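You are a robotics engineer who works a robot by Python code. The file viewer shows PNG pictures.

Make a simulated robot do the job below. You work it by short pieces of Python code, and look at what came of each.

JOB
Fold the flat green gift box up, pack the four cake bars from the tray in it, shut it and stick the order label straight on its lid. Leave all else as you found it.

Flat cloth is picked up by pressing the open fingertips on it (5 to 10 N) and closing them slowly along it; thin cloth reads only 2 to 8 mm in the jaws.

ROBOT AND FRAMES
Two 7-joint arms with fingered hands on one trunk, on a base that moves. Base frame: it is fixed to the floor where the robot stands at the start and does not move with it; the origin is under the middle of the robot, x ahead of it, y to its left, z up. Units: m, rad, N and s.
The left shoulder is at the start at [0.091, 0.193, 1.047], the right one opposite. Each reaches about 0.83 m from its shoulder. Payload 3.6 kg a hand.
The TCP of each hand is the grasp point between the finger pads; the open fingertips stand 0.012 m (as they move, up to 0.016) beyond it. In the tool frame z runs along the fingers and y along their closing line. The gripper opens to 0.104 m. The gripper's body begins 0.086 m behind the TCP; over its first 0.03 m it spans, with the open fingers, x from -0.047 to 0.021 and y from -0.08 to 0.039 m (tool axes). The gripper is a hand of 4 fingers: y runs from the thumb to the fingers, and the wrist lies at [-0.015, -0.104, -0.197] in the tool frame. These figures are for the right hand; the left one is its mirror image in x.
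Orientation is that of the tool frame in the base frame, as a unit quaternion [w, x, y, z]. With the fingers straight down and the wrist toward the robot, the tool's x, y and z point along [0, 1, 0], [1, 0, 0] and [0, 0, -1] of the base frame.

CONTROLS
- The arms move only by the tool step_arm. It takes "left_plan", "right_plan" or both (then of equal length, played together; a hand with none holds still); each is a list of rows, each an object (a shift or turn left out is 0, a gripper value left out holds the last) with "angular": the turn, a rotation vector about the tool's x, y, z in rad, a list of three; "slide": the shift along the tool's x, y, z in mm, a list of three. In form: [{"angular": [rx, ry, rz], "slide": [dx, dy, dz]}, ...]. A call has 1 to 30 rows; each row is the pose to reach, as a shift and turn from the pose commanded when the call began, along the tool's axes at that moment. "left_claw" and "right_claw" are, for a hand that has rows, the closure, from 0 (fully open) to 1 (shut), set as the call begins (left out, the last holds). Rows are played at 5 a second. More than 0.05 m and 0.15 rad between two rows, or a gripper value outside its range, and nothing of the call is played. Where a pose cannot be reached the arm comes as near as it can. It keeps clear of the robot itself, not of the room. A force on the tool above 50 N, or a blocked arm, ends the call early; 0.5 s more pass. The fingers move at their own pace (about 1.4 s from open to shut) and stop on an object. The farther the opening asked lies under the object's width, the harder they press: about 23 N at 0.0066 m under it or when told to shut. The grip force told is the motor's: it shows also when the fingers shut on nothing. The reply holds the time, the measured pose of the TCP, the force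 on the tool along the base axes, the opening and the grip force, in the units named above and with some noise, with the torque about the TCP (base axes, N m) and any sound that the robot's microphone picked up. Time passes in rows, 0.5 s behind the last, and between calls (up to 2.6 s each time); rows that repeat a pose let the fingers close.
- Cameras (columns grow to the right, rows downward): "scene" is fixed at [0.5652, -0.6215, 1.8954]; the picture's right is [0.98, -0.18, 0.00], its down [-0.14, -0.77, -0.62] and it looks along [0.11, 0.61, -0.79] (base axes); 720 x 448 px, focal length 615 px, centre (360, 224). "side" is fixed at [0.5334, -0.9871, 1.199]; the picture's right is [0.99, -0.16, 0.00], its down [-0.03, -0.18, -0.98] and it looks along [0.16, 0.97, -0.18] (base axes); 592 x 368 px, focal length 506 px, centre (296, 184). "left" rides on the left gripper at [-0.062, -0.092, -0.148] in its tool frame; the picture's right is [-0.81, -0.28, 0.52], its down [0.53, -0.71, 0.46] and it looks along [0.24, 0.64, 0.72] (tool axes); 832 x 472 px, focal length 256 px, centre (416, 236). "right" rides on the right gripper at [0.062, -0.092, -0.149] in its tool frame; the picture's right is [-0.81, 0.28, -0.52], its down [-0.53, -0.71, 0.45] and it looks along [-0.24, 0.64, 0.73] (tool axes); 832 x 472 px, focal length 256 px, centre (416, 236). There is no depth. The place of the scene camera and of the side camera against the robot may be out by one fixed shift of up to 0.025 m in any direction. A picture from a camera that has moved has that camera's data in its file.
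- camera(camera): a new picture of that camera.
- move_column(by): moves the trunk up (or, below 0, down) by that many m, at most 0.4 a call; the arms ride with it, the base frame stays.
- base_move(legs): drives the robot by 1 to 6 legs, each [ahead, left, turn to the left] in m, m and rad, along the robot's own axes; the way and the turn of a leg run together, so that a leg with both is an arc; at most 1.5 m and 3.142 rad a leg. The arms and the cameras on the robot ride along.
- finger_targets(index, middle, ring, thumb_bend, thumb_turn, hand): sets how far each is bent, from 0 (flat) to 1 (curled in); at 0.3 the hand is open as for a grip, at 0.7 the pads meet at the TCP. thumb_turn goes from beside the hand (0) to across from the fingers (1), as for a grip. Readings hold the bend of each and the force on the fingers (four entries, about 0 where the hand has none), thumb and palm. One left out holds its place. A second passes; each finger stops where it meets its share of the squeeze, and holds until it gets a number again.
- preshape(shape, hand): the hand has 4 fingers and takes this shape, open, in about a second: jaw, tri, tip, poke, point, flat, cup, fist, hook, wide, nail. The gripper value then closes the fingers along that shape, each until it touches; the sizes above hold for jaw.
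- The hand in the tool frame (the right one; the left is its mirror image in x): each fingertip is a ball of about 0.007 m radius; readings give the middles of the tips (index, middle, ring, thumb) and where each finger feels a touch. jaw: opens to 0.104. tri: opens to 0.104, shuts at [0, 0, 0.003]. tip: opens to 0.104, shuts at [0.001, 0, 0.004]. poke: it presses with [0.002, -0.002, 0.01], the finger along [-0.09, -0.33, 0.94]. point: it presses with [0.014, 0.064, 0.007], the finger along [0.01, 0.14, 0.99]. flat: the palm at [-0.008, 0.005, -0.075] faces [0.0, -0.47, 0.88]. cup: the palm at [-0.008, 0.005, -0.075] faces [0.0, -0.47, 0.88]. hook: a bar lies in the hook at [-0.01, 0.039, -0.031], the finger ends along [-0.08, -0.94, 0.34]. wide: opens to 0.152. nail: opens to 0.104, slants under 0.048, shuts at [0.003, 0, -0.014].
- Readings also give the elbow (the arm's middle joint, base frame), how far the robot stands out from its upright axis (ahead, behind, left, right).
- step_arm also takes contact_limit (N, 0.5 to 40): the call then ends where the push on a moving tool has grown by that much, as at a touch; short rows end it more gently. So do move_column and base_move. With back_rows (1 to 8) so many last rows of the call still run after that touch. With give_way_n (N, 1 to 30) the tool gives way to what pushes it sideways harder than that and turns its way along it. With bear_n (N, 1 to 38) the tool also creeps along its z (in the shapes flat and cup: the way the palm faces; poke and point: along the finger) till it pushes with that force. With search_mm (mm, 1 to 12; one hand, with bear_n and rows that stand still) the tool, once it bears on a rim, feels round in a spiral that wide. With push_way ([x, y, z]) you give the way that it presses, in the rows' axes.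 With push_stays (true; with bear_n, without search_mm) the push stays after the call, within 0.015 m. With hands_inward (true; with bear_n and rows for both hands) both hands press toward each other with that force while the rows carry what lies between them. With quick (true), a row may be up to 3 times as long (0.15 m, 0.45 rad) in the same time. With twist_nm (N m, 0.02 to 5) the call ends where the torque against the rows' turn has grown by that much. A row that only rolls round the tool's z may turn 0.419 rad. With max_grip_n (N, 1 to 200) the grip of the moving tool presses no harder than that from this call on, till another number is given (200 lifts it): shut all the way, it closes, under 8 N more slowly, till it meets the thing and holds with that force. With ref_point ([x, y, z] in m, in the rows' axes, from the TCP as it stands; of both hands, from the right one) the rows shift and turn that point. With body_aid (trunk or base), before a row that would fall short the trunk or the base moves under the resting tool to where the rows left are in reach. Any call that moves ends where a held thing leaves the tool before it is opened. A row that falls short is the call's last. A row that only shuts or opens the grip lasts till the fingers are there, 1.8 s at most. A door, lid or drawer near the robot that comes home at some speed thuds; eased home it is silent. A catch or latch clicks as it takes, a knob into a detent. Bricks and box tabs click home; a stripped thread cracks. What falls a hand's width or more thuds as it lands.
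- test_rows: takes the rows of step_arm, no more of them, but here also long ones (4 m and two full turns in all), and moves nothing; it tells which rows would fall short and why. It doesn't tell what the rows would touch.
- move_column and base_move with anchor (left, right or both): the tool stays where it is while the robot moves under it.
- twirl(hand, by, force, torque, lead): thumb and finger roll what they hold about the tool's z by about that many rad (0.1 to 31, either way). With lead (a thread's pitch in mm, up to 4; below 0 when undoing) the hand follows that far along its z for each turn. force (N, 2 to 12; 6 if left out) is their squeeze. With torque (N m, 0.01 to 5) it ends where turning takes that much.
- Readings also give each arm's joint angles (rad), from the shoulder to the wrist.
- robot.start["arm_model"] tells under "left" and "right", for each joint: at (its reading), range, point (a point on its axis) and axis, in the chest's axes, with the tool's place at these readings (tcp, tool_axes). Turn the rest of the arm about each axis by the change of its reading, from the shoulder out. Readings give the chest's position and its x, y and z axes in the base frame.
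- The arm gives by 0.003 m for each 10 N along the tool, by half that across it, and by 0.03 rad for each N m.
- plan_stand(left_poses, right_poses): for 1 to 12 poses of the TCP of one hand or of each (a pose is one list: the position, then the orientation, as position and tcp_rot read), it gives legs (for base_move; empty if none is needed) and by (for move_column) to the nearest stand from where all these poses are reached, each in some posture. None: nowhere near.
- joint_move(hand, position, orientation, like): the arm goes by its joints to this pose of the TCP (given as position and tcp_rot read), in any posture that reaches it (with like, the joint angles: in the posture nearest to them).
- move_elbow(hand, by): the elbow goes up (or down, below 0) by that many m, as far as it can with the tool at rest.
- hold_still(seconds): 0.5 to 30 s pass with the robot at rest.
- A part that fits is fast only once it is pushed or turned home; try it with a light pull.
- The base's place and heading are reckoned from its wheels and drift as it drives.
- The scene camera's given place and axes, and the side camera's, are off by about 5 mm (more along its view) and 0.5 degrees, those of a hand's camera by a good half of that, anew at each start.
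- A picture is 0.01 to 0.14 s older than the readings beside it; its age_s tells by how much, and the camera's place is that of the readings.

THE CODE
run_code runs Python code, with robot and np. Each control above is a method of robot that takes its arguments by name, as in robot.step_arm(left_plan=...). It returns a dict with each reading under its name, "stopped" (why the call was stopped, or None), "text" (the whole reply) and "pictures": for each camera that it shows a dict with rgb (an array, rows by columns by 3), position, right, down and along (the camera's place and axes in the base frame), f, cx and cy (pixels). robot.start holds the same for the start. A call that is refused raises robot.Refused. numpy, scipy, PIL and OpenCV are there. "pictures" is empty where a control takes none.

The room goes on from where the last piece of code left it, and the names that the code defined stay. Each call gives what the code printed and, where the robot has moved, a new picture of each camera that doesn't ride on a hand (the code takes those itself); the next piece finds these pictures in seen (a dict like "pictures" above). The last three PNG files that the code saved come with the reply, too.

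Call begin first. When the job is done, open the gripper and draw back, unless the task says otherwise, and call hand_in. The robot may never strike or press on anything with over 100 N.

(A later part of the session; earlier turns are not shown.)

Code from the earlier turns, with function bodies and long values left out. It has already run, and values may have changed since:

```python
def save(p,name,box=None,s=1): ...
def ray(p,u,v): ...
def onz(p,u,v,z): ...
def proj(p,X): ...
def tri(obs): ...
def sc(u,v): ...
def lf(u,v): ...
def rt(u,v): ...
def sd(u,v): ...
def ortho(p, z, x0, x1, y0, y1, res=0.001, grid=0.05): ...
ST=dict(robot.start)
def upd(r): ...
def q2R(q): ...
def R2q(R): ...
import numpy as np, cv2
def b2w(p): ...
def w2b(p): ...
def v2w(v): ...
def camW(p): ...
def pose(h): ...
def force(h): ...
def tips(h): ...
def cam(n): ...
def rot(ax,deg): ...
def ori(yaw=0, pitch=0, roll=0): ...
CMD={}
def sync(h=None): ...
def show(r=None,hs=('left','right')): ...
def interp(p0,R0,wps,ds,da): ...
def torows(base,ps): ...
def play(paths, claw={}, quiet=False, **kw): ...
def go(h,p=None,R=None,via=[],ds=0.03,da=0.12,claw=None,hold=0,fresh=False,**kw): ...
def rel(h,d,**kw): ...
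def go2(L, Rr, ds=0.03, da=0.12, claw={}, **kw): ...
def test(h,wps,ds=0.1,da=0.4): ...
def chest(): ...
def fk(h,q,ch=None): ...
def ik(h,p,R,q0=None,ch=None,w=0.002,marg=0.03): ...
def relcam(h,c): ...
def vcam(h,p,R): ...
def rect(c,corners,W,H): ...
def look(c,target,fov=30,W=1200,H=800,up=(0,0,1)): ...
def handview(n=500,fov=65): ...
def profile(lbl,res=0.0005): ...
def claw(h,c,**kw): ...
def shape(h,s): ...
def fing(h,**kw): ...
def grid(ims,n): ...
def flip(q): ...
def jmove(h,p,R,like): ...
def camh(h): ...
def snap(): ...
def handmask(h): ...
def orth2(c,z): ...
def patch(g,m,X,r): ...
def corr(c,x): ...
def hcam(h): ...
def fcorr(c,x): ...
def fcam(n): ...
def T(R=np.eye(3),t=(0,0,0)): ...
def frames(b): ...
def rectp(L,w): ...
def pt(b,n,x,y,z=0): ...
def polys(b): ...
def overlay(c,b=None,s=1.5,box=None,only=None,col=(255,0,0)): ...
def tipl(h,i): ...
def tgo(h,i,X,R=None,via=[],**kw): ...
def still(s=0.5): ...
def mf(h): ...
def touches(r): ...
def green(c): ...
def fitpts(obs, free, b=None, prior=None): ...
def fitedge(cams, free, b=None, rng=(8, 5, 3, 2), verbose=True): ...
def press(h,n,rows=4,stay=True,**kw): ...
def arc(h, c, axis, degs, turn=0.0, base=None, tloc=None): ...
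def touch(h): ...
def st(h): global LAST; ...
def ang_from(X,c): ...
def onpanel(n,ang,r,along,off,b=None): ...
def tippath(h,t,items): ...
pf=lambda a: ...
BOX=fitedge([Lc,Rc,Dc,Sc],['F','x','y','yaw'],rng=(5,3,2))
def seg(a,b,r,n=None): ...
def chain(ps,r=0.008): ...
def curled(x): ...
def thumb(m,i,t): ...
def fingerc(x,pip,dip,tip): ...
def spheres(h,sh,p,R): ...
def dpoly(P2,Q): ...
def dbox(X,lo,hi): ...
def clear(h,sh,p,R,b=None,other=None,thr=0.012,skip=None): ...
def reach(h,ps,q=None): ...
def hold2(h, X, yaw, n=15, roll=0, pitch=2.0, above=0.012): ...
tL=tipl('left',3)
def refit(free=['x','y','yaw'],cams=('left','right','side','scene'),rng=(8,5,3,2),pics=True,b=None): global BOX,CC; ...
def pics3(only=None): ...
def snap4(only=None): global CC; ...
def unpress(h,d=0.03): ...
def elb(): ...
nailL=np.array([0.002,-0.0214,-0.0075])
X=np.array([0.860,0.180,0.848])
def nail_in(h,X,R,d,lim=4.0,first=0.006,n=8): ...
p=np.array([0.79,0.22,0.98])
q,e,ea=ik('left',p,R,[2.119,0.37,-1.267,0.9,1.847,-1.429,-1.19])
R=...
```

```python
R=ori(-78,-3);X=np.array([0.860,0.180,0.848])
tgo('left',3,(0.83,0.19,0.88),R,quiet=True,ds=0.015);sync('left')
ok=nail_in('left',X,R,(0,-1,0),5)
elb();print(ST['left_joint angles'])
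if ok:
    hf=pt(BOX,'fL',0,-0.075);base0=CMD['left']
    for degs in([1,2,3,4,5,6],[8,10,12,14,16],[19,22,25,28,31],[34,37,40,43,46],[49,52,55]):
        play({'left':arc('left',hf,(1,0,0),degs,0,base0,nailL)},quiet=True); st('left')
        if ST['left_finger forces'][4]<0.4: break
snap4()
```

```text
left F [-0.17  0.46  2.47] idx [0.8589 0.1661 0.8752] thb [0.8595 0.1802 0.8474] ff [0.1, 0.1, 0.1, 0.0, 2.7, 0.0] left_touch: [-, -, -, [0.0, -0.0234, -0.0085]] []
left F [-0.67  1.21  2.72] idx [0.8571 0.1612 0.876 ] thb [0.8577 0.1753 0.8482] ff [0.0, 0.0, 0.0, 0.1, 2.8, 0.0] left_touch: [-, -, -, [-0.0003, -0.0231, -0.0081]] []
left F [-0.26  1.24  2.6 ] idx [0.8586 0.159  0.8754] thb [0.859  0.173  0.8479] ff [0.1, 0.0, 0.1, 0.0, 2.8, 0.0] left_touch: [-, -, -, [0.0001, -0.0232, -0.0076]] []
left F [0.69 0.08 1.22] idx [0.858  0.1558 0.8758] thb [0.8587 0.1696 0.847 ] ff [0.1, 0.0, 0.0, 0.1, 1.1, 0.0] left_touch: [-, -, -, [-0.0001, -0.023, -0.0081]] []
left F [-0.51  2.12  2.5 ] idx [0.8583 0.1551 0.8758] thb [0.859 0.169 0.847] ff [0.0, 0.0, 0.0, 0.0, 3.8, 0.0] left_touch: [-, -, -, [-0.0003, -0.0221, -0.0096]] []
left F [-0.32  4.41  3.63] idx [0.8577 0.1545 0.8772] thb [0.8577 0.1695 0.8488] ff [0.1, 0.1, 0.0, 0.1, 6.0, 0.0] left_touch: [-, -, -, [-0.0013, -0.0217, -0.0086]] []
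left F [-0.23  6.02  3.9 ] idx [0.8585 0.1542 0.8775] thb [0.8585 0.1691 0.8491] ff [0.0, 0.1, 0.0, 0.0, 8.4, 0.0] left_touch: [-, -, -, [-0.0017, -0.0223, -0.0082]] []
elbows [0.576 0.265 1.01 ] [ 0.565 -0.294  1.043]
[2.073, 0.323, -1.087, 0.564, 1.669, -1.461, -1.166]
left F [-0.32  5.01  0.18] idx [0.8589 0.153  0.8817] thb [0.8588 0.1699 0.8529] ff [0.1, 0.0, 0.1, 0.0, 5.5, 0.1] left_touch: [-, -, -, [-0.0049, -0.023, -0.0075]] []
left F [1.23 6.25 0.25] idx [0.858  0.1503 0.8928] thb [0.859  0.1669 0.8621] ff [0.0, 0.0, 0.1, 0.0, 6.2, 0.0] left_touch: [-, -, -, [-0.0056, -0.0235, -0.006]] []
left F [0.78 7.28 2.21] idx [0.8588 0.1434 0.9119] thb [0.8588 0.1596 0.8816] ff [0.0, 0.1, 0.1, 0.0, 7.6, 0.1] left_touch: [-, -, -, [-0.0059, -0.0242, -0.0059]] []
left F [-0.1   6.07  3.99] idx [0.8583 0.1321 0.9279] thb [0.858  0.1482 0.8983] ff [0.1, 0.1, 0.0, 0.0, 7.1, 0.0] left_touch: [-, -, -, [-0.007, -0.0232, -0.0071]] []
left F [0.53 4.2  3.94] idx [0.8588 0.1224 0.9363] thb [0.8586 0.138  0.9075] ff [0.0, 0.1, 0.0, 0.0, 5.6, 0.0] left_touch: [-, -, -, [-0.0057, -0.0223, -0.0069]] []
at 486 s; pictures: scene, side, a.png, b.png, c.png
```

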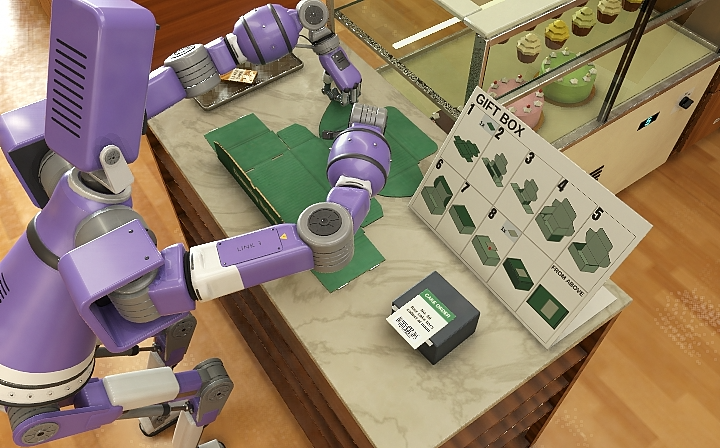

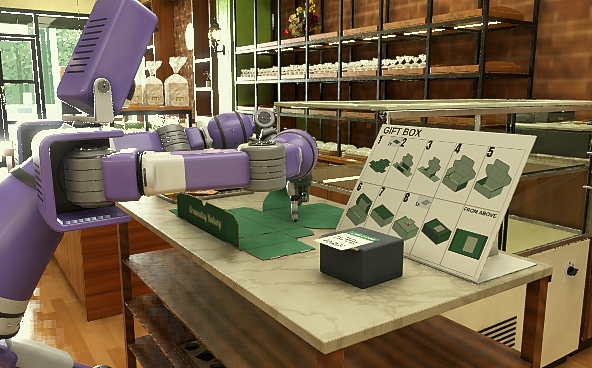

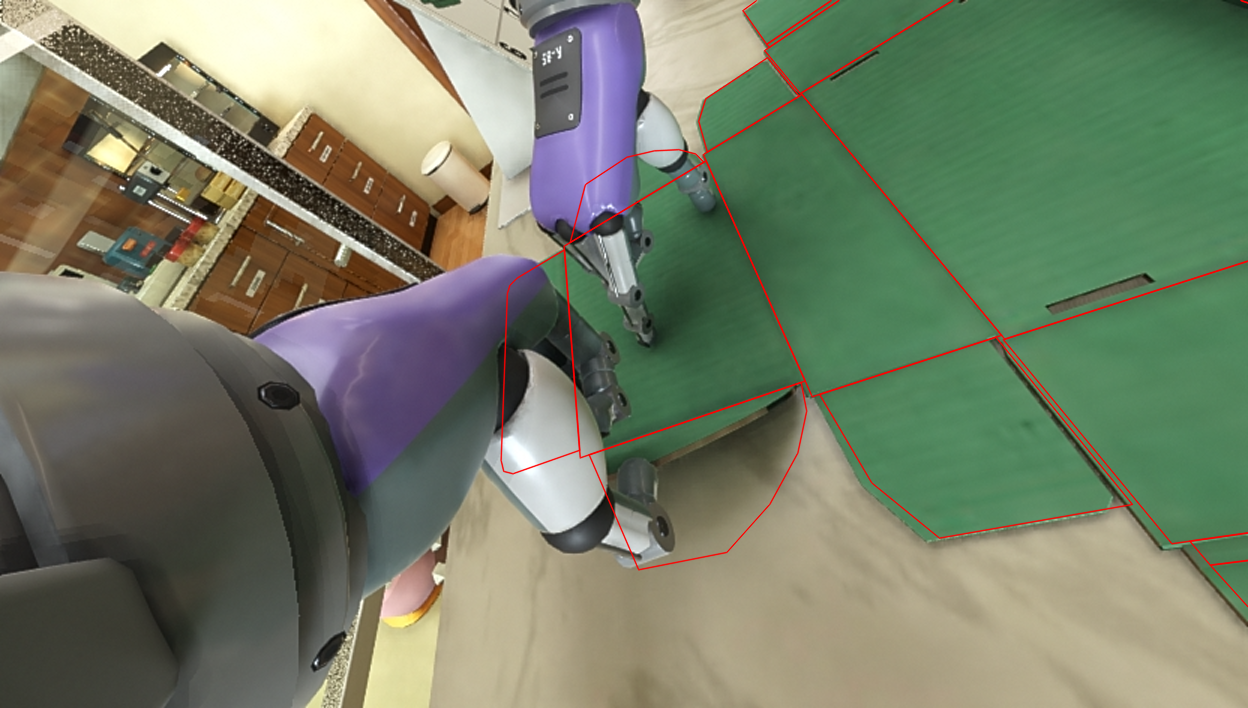

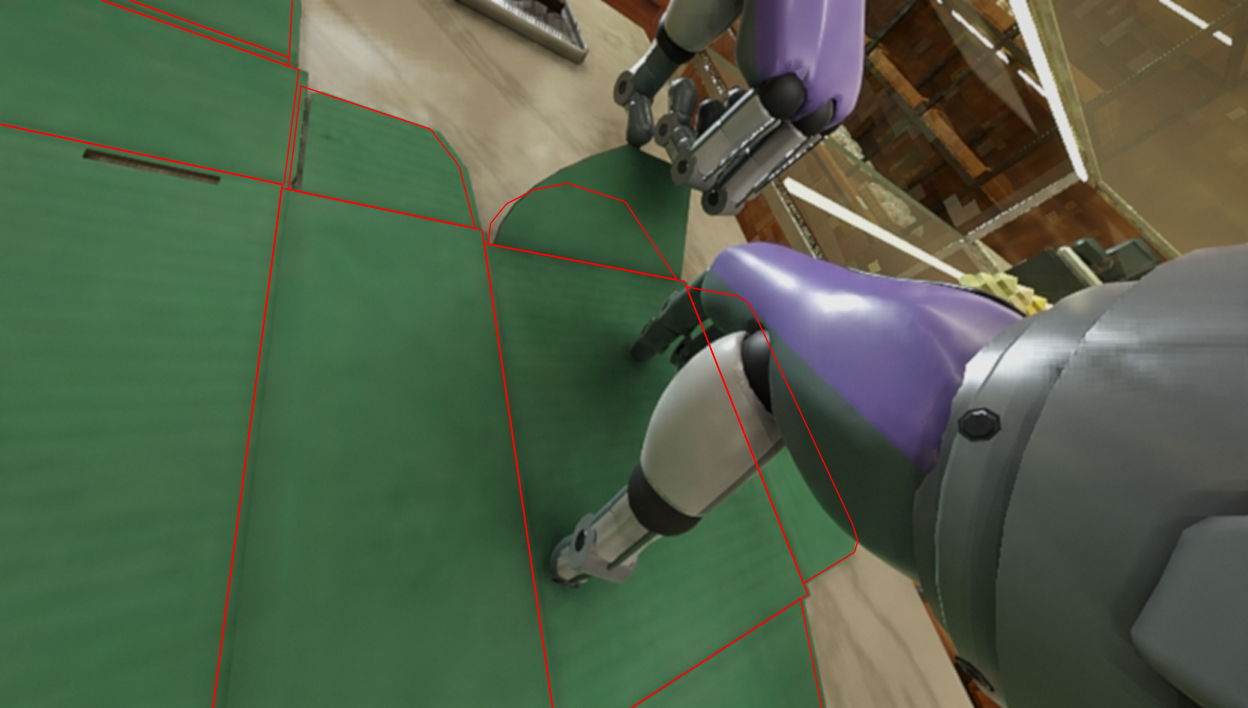

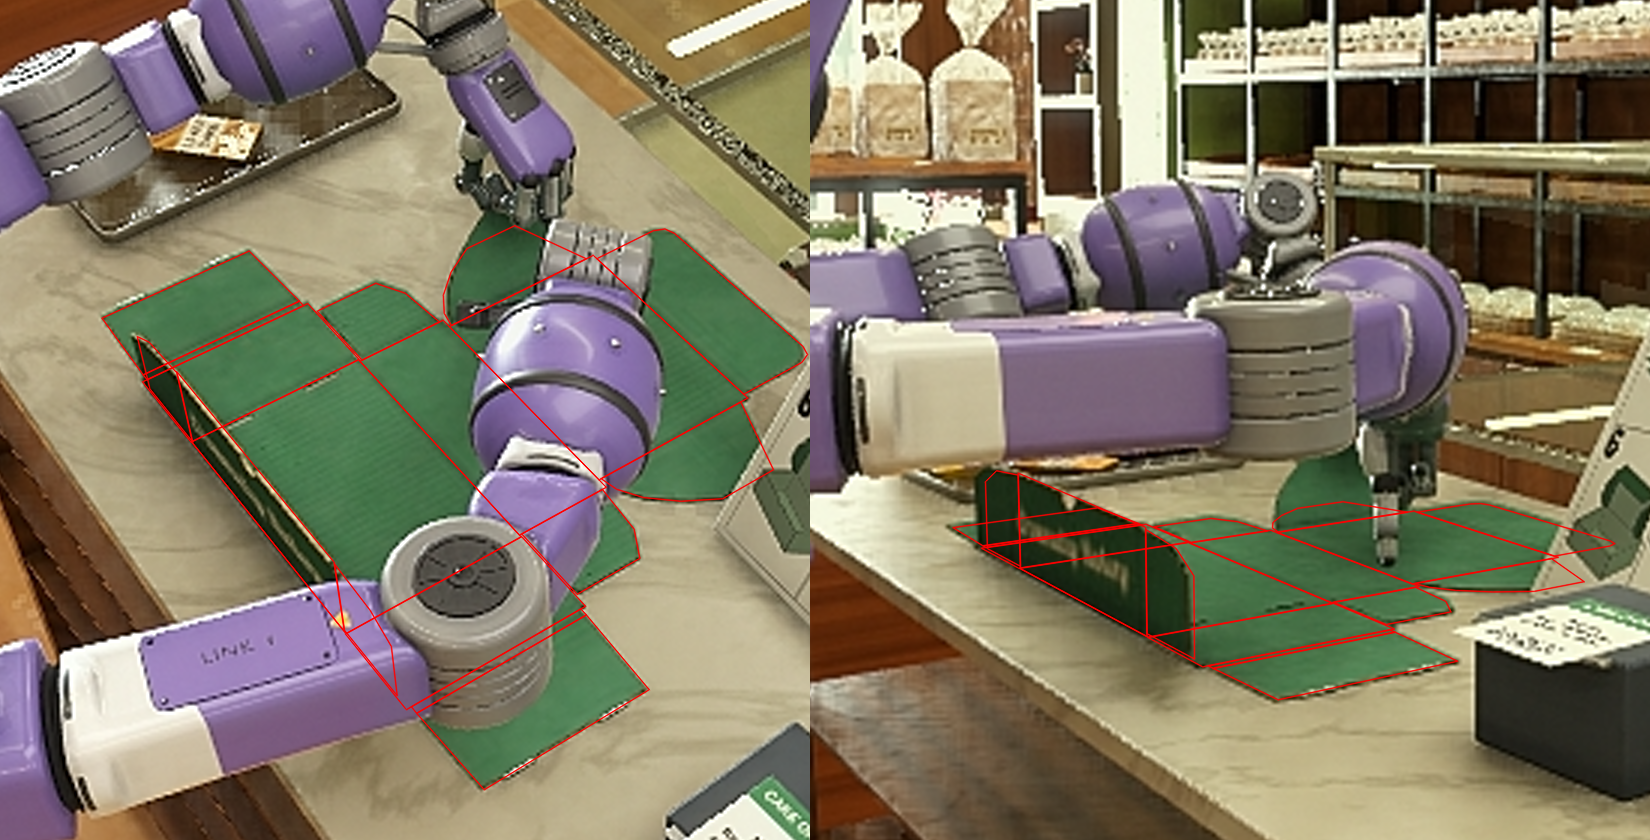

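```python
rel('left',(-0.002,0.014,0.004),ds=0.004,quiet=True);rel('left',(-0.02,0.04,0.0),quiet=True);sync('left')
unpress('right',0.05)
BOX.update(fL=35);refit(['x','y','yaw','fL'],rng=(12,8,5,3,2))
Rh=ori(88,1.3,-15);ph=np.array([0.635,-0.02,0.855])
print(Rh[:,2],reach('right',[(ph,Rh)]))
def stage1(th,b0,r=0.043,al=-0.058,lidk=0.3,turn=0.9):
    b=dict(b0,B=th,lid=lidk*th)
    X=pt(b,'fL',r,al,-0.0085); R=rot('y',-(th*(1+lidk))*turn)@ori(-80,0)
    return b,X,R
for th in(0,20,40,55,65,75):
    b,X,R=stage1(th,BOX)
    print(th,X,clear('left','nailT',X-R@tL,R,b,('right','tip',ph,Rh),skip=tL),clear('right','tip',ph,Rh,b,thr=0.02),reach('left',[(X-R@tL,R)]))
```

```text
{'x': 0.6391, 'y': -0.0065, 'yaw': 0.0, 'fL': 38.7} n [71, 61, 309, 248] med 0.62
[ 0.2594  0.0129 -0.9657] (np.float64(0.0), array([ 2.24,  0.82, -1.58,  2.17,  1.49, -0.87, -0.24]))
0 [0.848  0.1324 0.8613] {'fL': (0, [0, -50, -35])} {'bot': (2, [0, -59, 2]), 'table': (4, [0, -59, 2])} (np.float64(0.0), array([ 2.03,  0.34, -1.02,  0.73,  1.66, -1.45, -1.07]))
20 [0.8286 0.1324 0.9111] {'fL': (0, [0, -50, -35])} {'bot': (2, [0, -59, 2]), 'table': (4, [0, -59, 2])} (np.float64(0.0), array([ 1.92,  0.64, -0.96,  1.43,  1.5 , -1.18, -0.87]))
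40 [0.7916 0.1324 0.949 ] {'fL': (0, [0, -50, -35])} {'bot': (2, [0, -59, 2]), 'table': (4, [0, -59, 2])} (np.float64(0.0), array([ 1.78,  0.85, -0.9 ,  1.92,  1.19, -0.93, -0.71]))
55 [0.7562 0.1324 0.9659] {'fL': (0, [0, -50, -35])} {'bot': (2, [0, -59, 2]), 'table': (4, [0, -59, 2])} (np.float64(0.0), array([ 1.59,  0.96, -0.8 ,  2.2 ,  0.82, -0.77, -0.58]))
65 [0.7307 0.1324 0.9709] {'fL': (-1, [0, -50, -35])} {'bot': (2, [0, -59, 2]), 'table': (4, [0, -59, 2])} (np.float64(0.0), array([ 1.38,  1.  , -0.69,  2.35,  0.51, -0.67, -0.51]))
75 [0.7049 0.1324 0.9707] {'eFL': (-1, [-64, -99, -154]), 'fL': (-1, [0, -50, -35])} {'bot': (2, [0, -59, 2]), 'table': (4, [0, -59, 2])} (np.float64(0.0), array([ 1.1 ,  0.98, -0.55,  2.45,  0.18, -0.55, -0.49]))
at 494 s; pictures: scene, side, a.png, b.png, c.png
```

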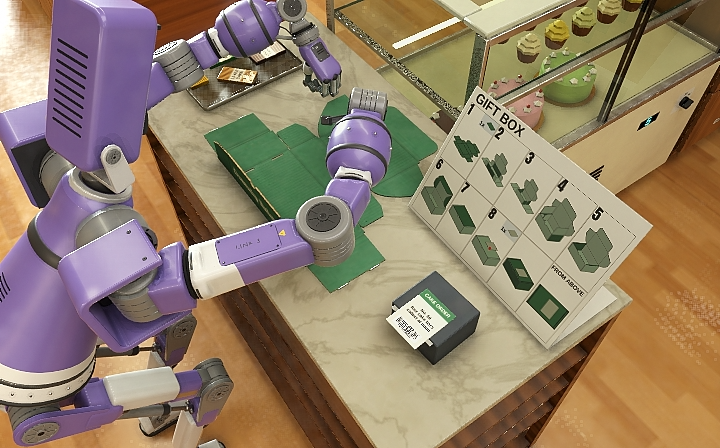

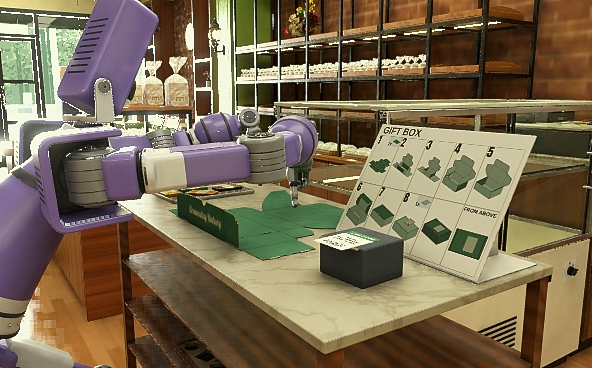

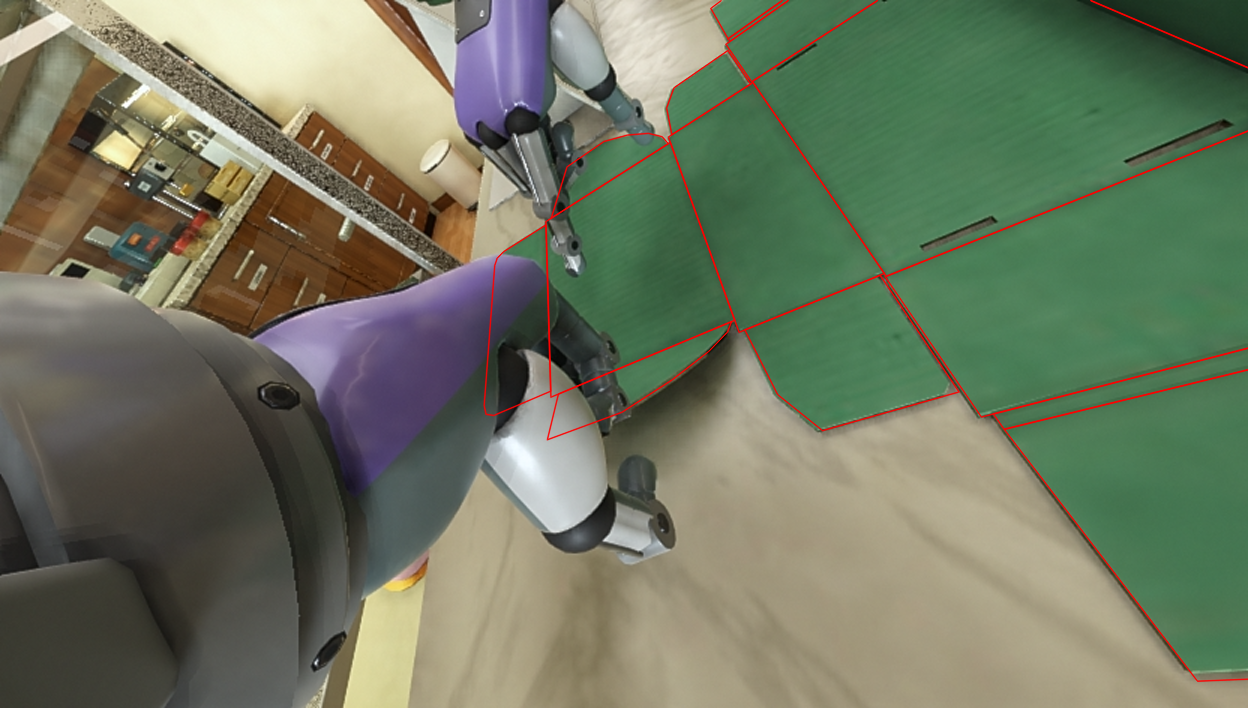

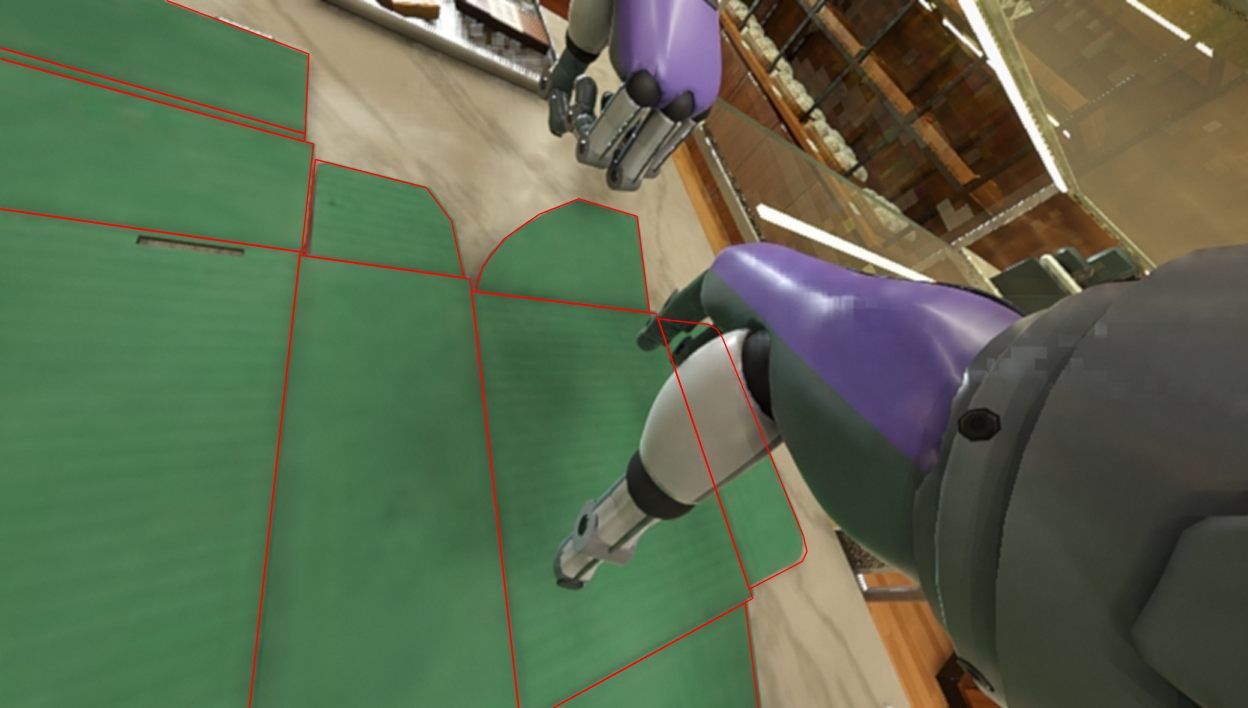

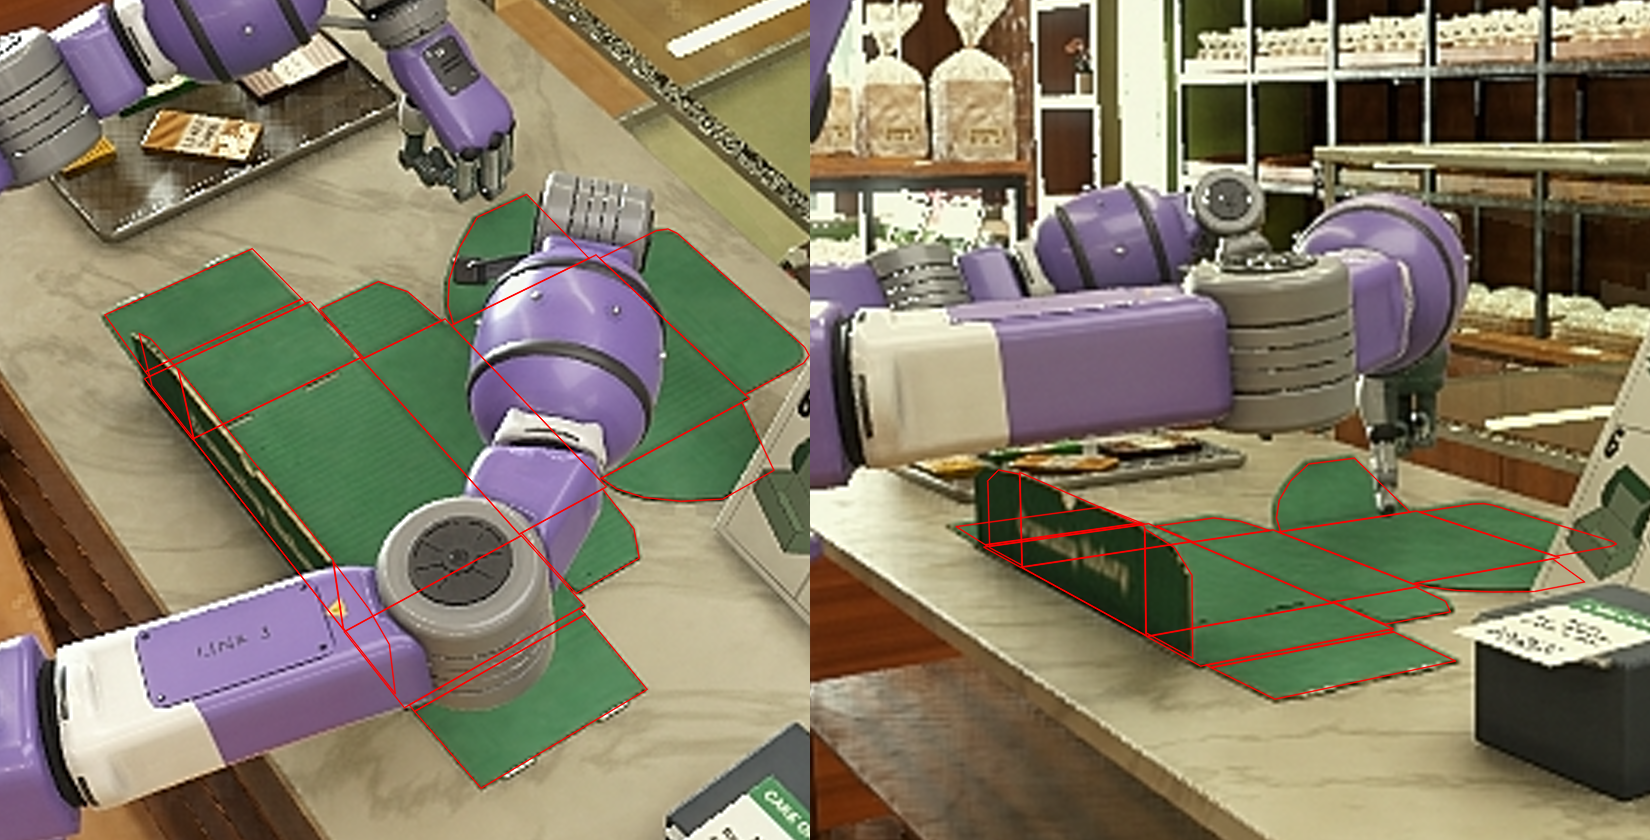

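```python
go('right',(0.64,-0.02,0.93),ori(85,1.3,-8),via=[((0.72,-0.02,0.93),ori(70,0))],quiet=True);sync('right')
hold2('right',(0.645,-0.02,0.843),88,18,roll=-13,pitch=1.3);elb()
B0=dict(BOX)
s1=lambda th:stage1(th,B0,r=0.047,al=-0.057,lidk=0.25,turn=0.8)
b,X,R=s1(0)
tgo('left',3,X+[-0.005,0.035,-0.004],R,via=[(X+[-0.01,0.05,0.03],R)],quiet=True,ds=0.015);sync('left')
tgo('left',3,X+[0,0,-0.004],R,quiet=True,ds=0.006);st('left')
for ths in(range(0,13,3),range(15,31,3)):
    play({'left':tippath('left',tL,[s1(t)[1:] for t in ths])},quiet=True);st('left');elb()
BOX.update(B=28,lid=6);refit(['B','lid','fL'],rng=(15,10,6,4,2))
```

```text
right F [-2.38  0.43 18.4 ] idx [0.6525 0.0383 0.8491] thb [ 0.649  -0.0774  0.8491] ff [7.0, 0.0, 0.0, 0.0, 11.9, 0.0] right_touch: [[0.0027, 0.06, 0.0081], -, -, [0.001, -0.0615, 0.0064]] []
elbows [0.56  0.306 1.03 ] [ 0.51  -0.393  1.03 ]
left F [-0.7   1.22  0.55] idx [0.8444 0.1239 0.8885] thb [0.8453 0.135  0.8597] ff [0.0, 0.0, 0.0, 0.0, 1.3, 0.1] left_touch: [-, -, -, [0.0042, -0.0393, -0.0342]] []
left F [ 0.59  0.64 -0.59] idx [0.8301 0.1239 0.9219] thb [0.8369 0.1363 0.8918] ff [0.0, 0.0, 0.0, 0.0, 1.2, 0.1] left_touch: [-, -, -, [-0.002, -0.0213, -0.0186]] []
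elbows [0.547 0.327 0.995] [ 0.511 -0.396  1.032]
left F [ 0.33  0.46 -0.12] idx [0.7943 0.1238 0.957 ] thb [0.81   0.1363 0.9314] ff [0.1, 0.1, 0.1, 0.0, 0.0, 0.0] None []
elbows [0.51  0.386 0.982] [ 0.511 -0.396  1.032]
{'B': 0.4, 'lid': 69.8, 'fL': -49.6} n [62, 27, 237, 222] med 0.73
at 515 s; pictures: scene, side, a.png, b.png, c.png
```

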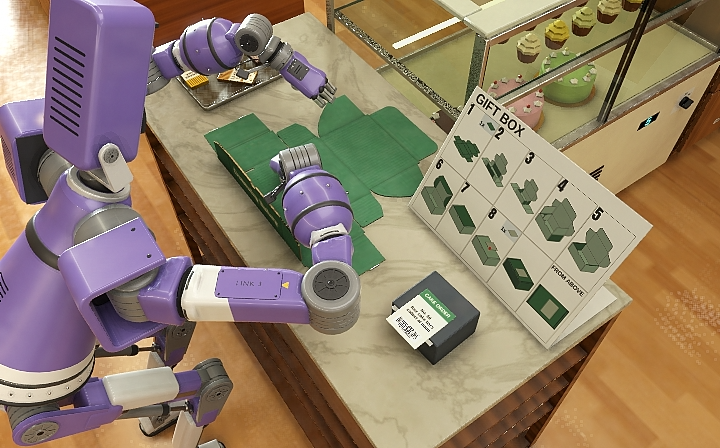

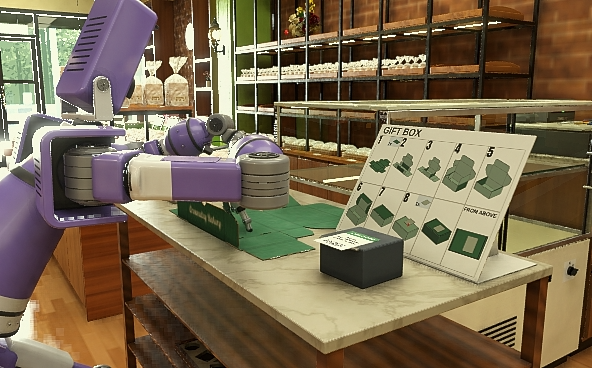

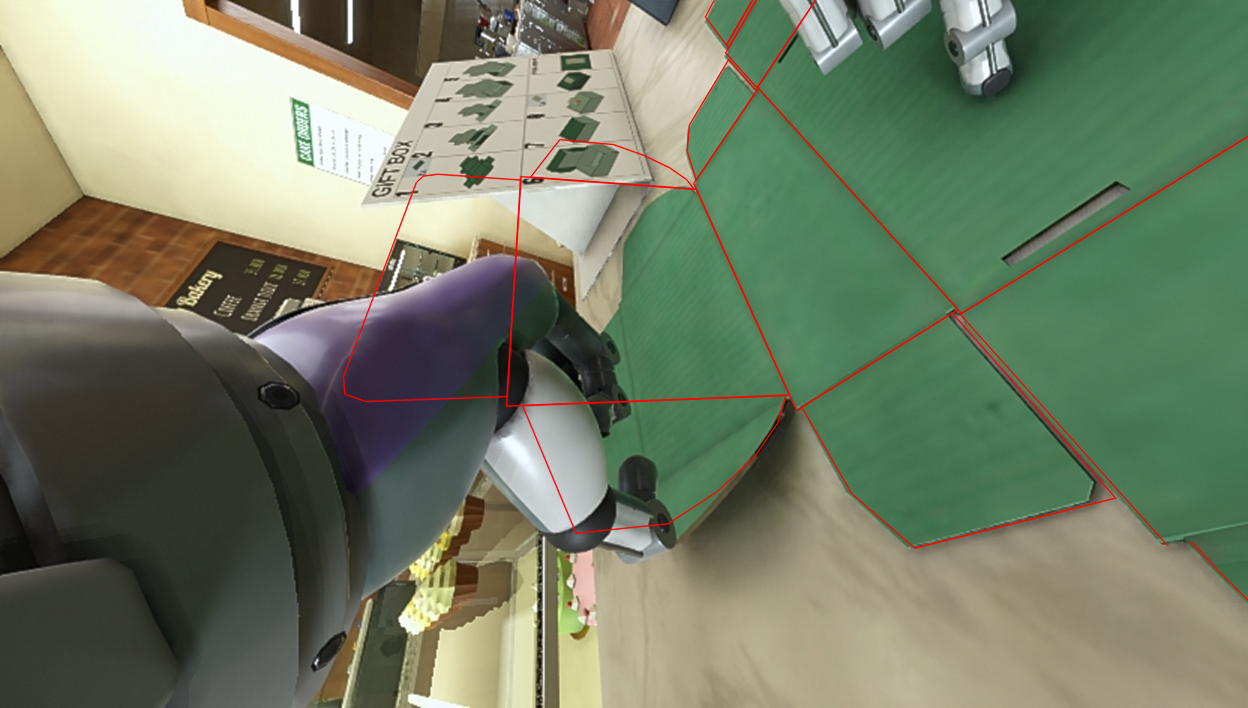

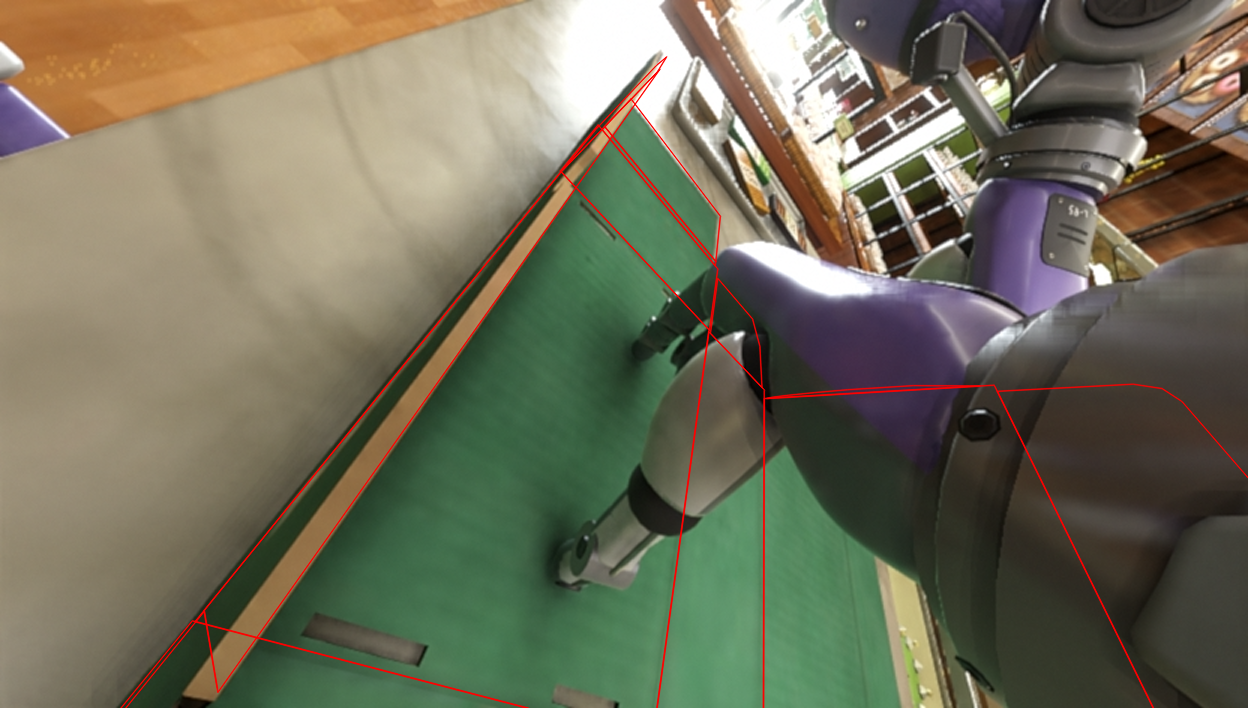

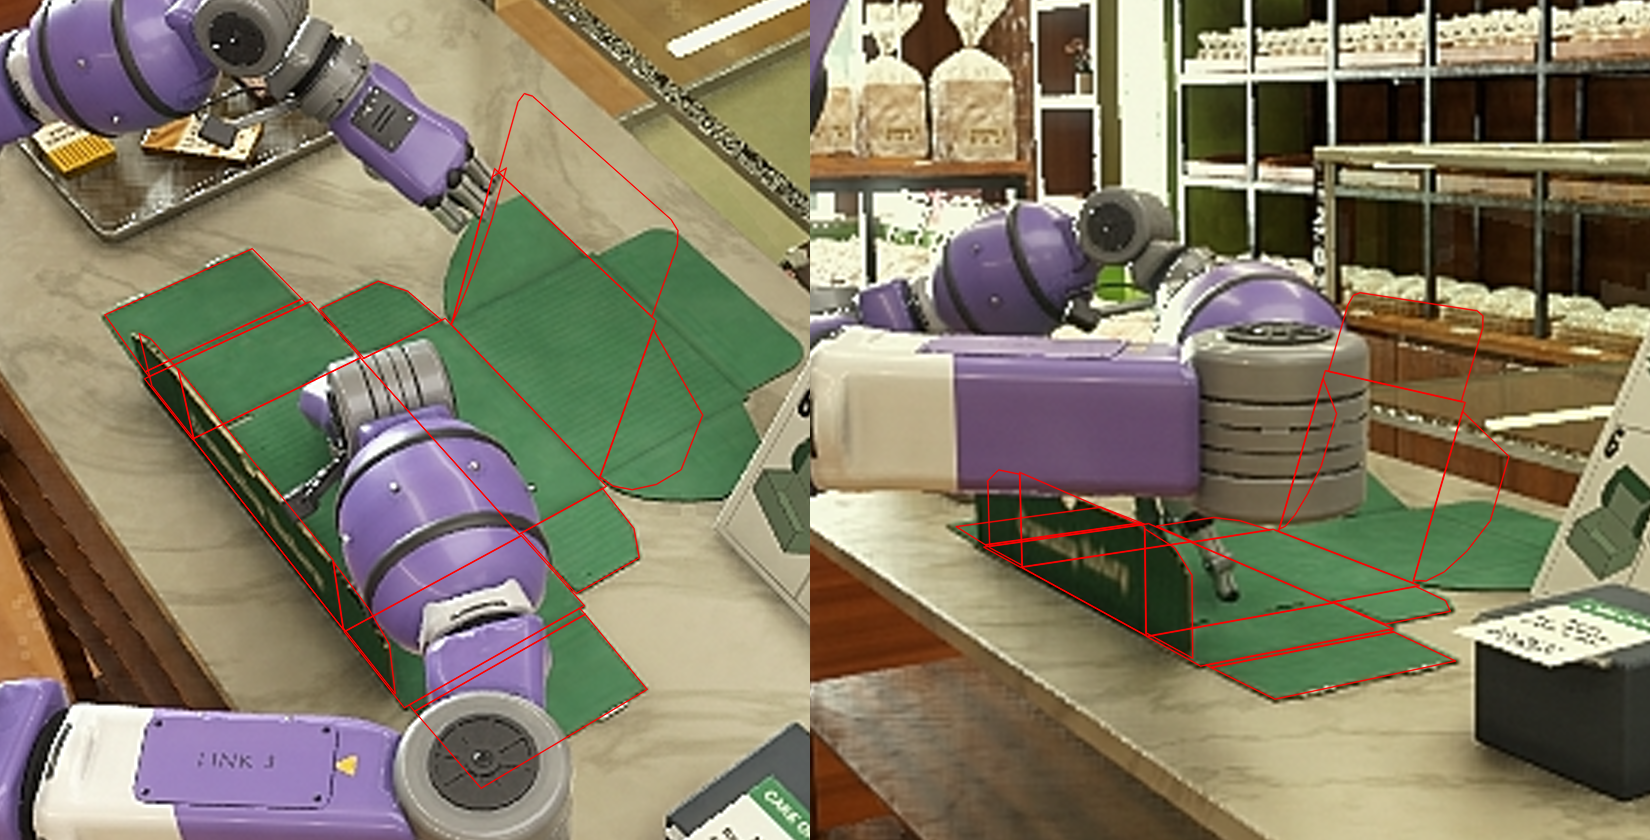

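```python
sync('left');go('left',(0.80,0.2,0.96),ori(-75,15),quiet=True)
BOX=dict(B0,fL=45);refit(['x','y','yaw','fL'],rng=(12,8,5,3,2));B0=dict(BOX)
def grasp_on(b,n,x,y,flip=1):
    M=frames(b)[n]; z=-M[:3,0]; yv=M[:3,2]*flip   # fingers on inner face (flip=1)
    return pt(b,n,x,y),np.c_[np.cross(yv,z),yv,z]
for phi in(50,60):
  for th in(0,30,60,75,90):
    b=dict(B0,B=th,lid=0,fL=phi);p,R=grasp_on(b,'fL',0.045,-0.072)
    print(phi,th,p,clear('left','jaw1',p,R,b,('right','tip',*pose('right'))),clear('right','tip',*pose('right'),b,thr=0.02),reach('left',[(p,R)]))
```

```text
{'x': 0.6383, 'y': -0.0059, 'yaw': 0.2, 'fL': 38.9} n [125, 27, 297, 274] med 0.46
50 0 [0.8609 0.1238 0.8755] {'fL': (-5, [-6, 4, -9])} {'bot': (-1, [0, -59, 2]), 'table': (1, [0, -59, 2])} (np.float64(0.0172), array([ 2.  ,  0.3 , -0.74,  0.2 ,  2.11, -1.65, -1.67]))
50 30 [0.8236 0.1237 0.9456] {'fL': (-5, [-6, 4, -9])} {'bot': (-1, [0, -59, 2]), 'table': (1, [0, -59, 2])} (np.float64(0.0), array([ 1.73,  0.61, -0.61,  1.09,  2.16, -1.38, -1.69]))
50 60 [0.7563 0.1235 0.9877] {'fL': (-6, [-6, 4, -9])} {'bot': (-1, [0, -59, 2]), 'table': (1, [0, -59, 2])} (np.float64(0.0), array([ 1.43,  0.82, -0.4 ,  1.68,  2.18, -1.12, -1.94]))
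50 75 [0.7168 0.1233 0.9943] {'fL': (-5, [-6, 4, -9])} {'bot': (-1, [0, -59, 2]), 'table': (1, [0, -59, 2])} (np.float64(0.0), array([ 1.22,  0.89, -0.25,  1.91,  2.2 , -1.01, -2.15]))
50 90 [0.6769 0.1232 0.9905] {'fL': (-5, [-6, 4, -9])} {'bot': (-1, [0, -59, 2]), 'table': (1, [0, -59, 2])} (np.float64(0.0), array([ 0.96,  0.9 , -0.07,  2.08,  2.22, -0.95, -2.43]))
60 0 [0.8609 0.1174 0.88  ] {'fL': (-6, [-6, 4, -9])} {'bot': (-1, [0, -59, 2]), 'table': (1, [0, -59, 2])} (np.float64(0.0111), array([ 2.07,  0.26, -0.82,  0.2 ,  2.01, -1.63, -1.62]))
60 30 [0.8214 0.1173 0.9495] {'fL': (-5, [-6, 4, -9])} {'bot': (-1, [0, -59, 2]), 'table': (1, [0, -59, 2])} (np.float64(0.0), array([ 1.77,  0.67, -0.69,  1.26,  2.03, -1.27, -1.52]))
60 60 [0.7524 0.117  0.99  ] {'fL': (-6, [-6, 4, -9])} {'bot': (-1, [0, -59, 2]), 'table': (1, [0, -59, 2])} (np.float64(0.0), array([ 1.46,  0.92, -0.49,  1.86,  2.01, -0.92, -1.73]))
60 75 [0.7124 0.1169 0.9955] {'fL': (-6, [-6, 4, -9])} {'bot': (-1, [0, -59, 2]), 'table': (1, [0, -59, 2])} (np.float64(0.0), array([ 1.21,  1.02, -0.33,  2.09,  2.03, -0.74, -1.96]))
60 90 [0.6724 0.1167 0.9905] {'fL': (-5, [-6, 4, -9])} {'bot': (-1, [0, -59, 2]), 'table': (1, [0, -59, 2])} (np.float64(0.0), array([ 0.86,  1.03, -0.1 ,  2.26,  2.08, -0.63, -2.3 ]))
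at 521 s; pictures: scene, side, a.png, b.png, c.png
```

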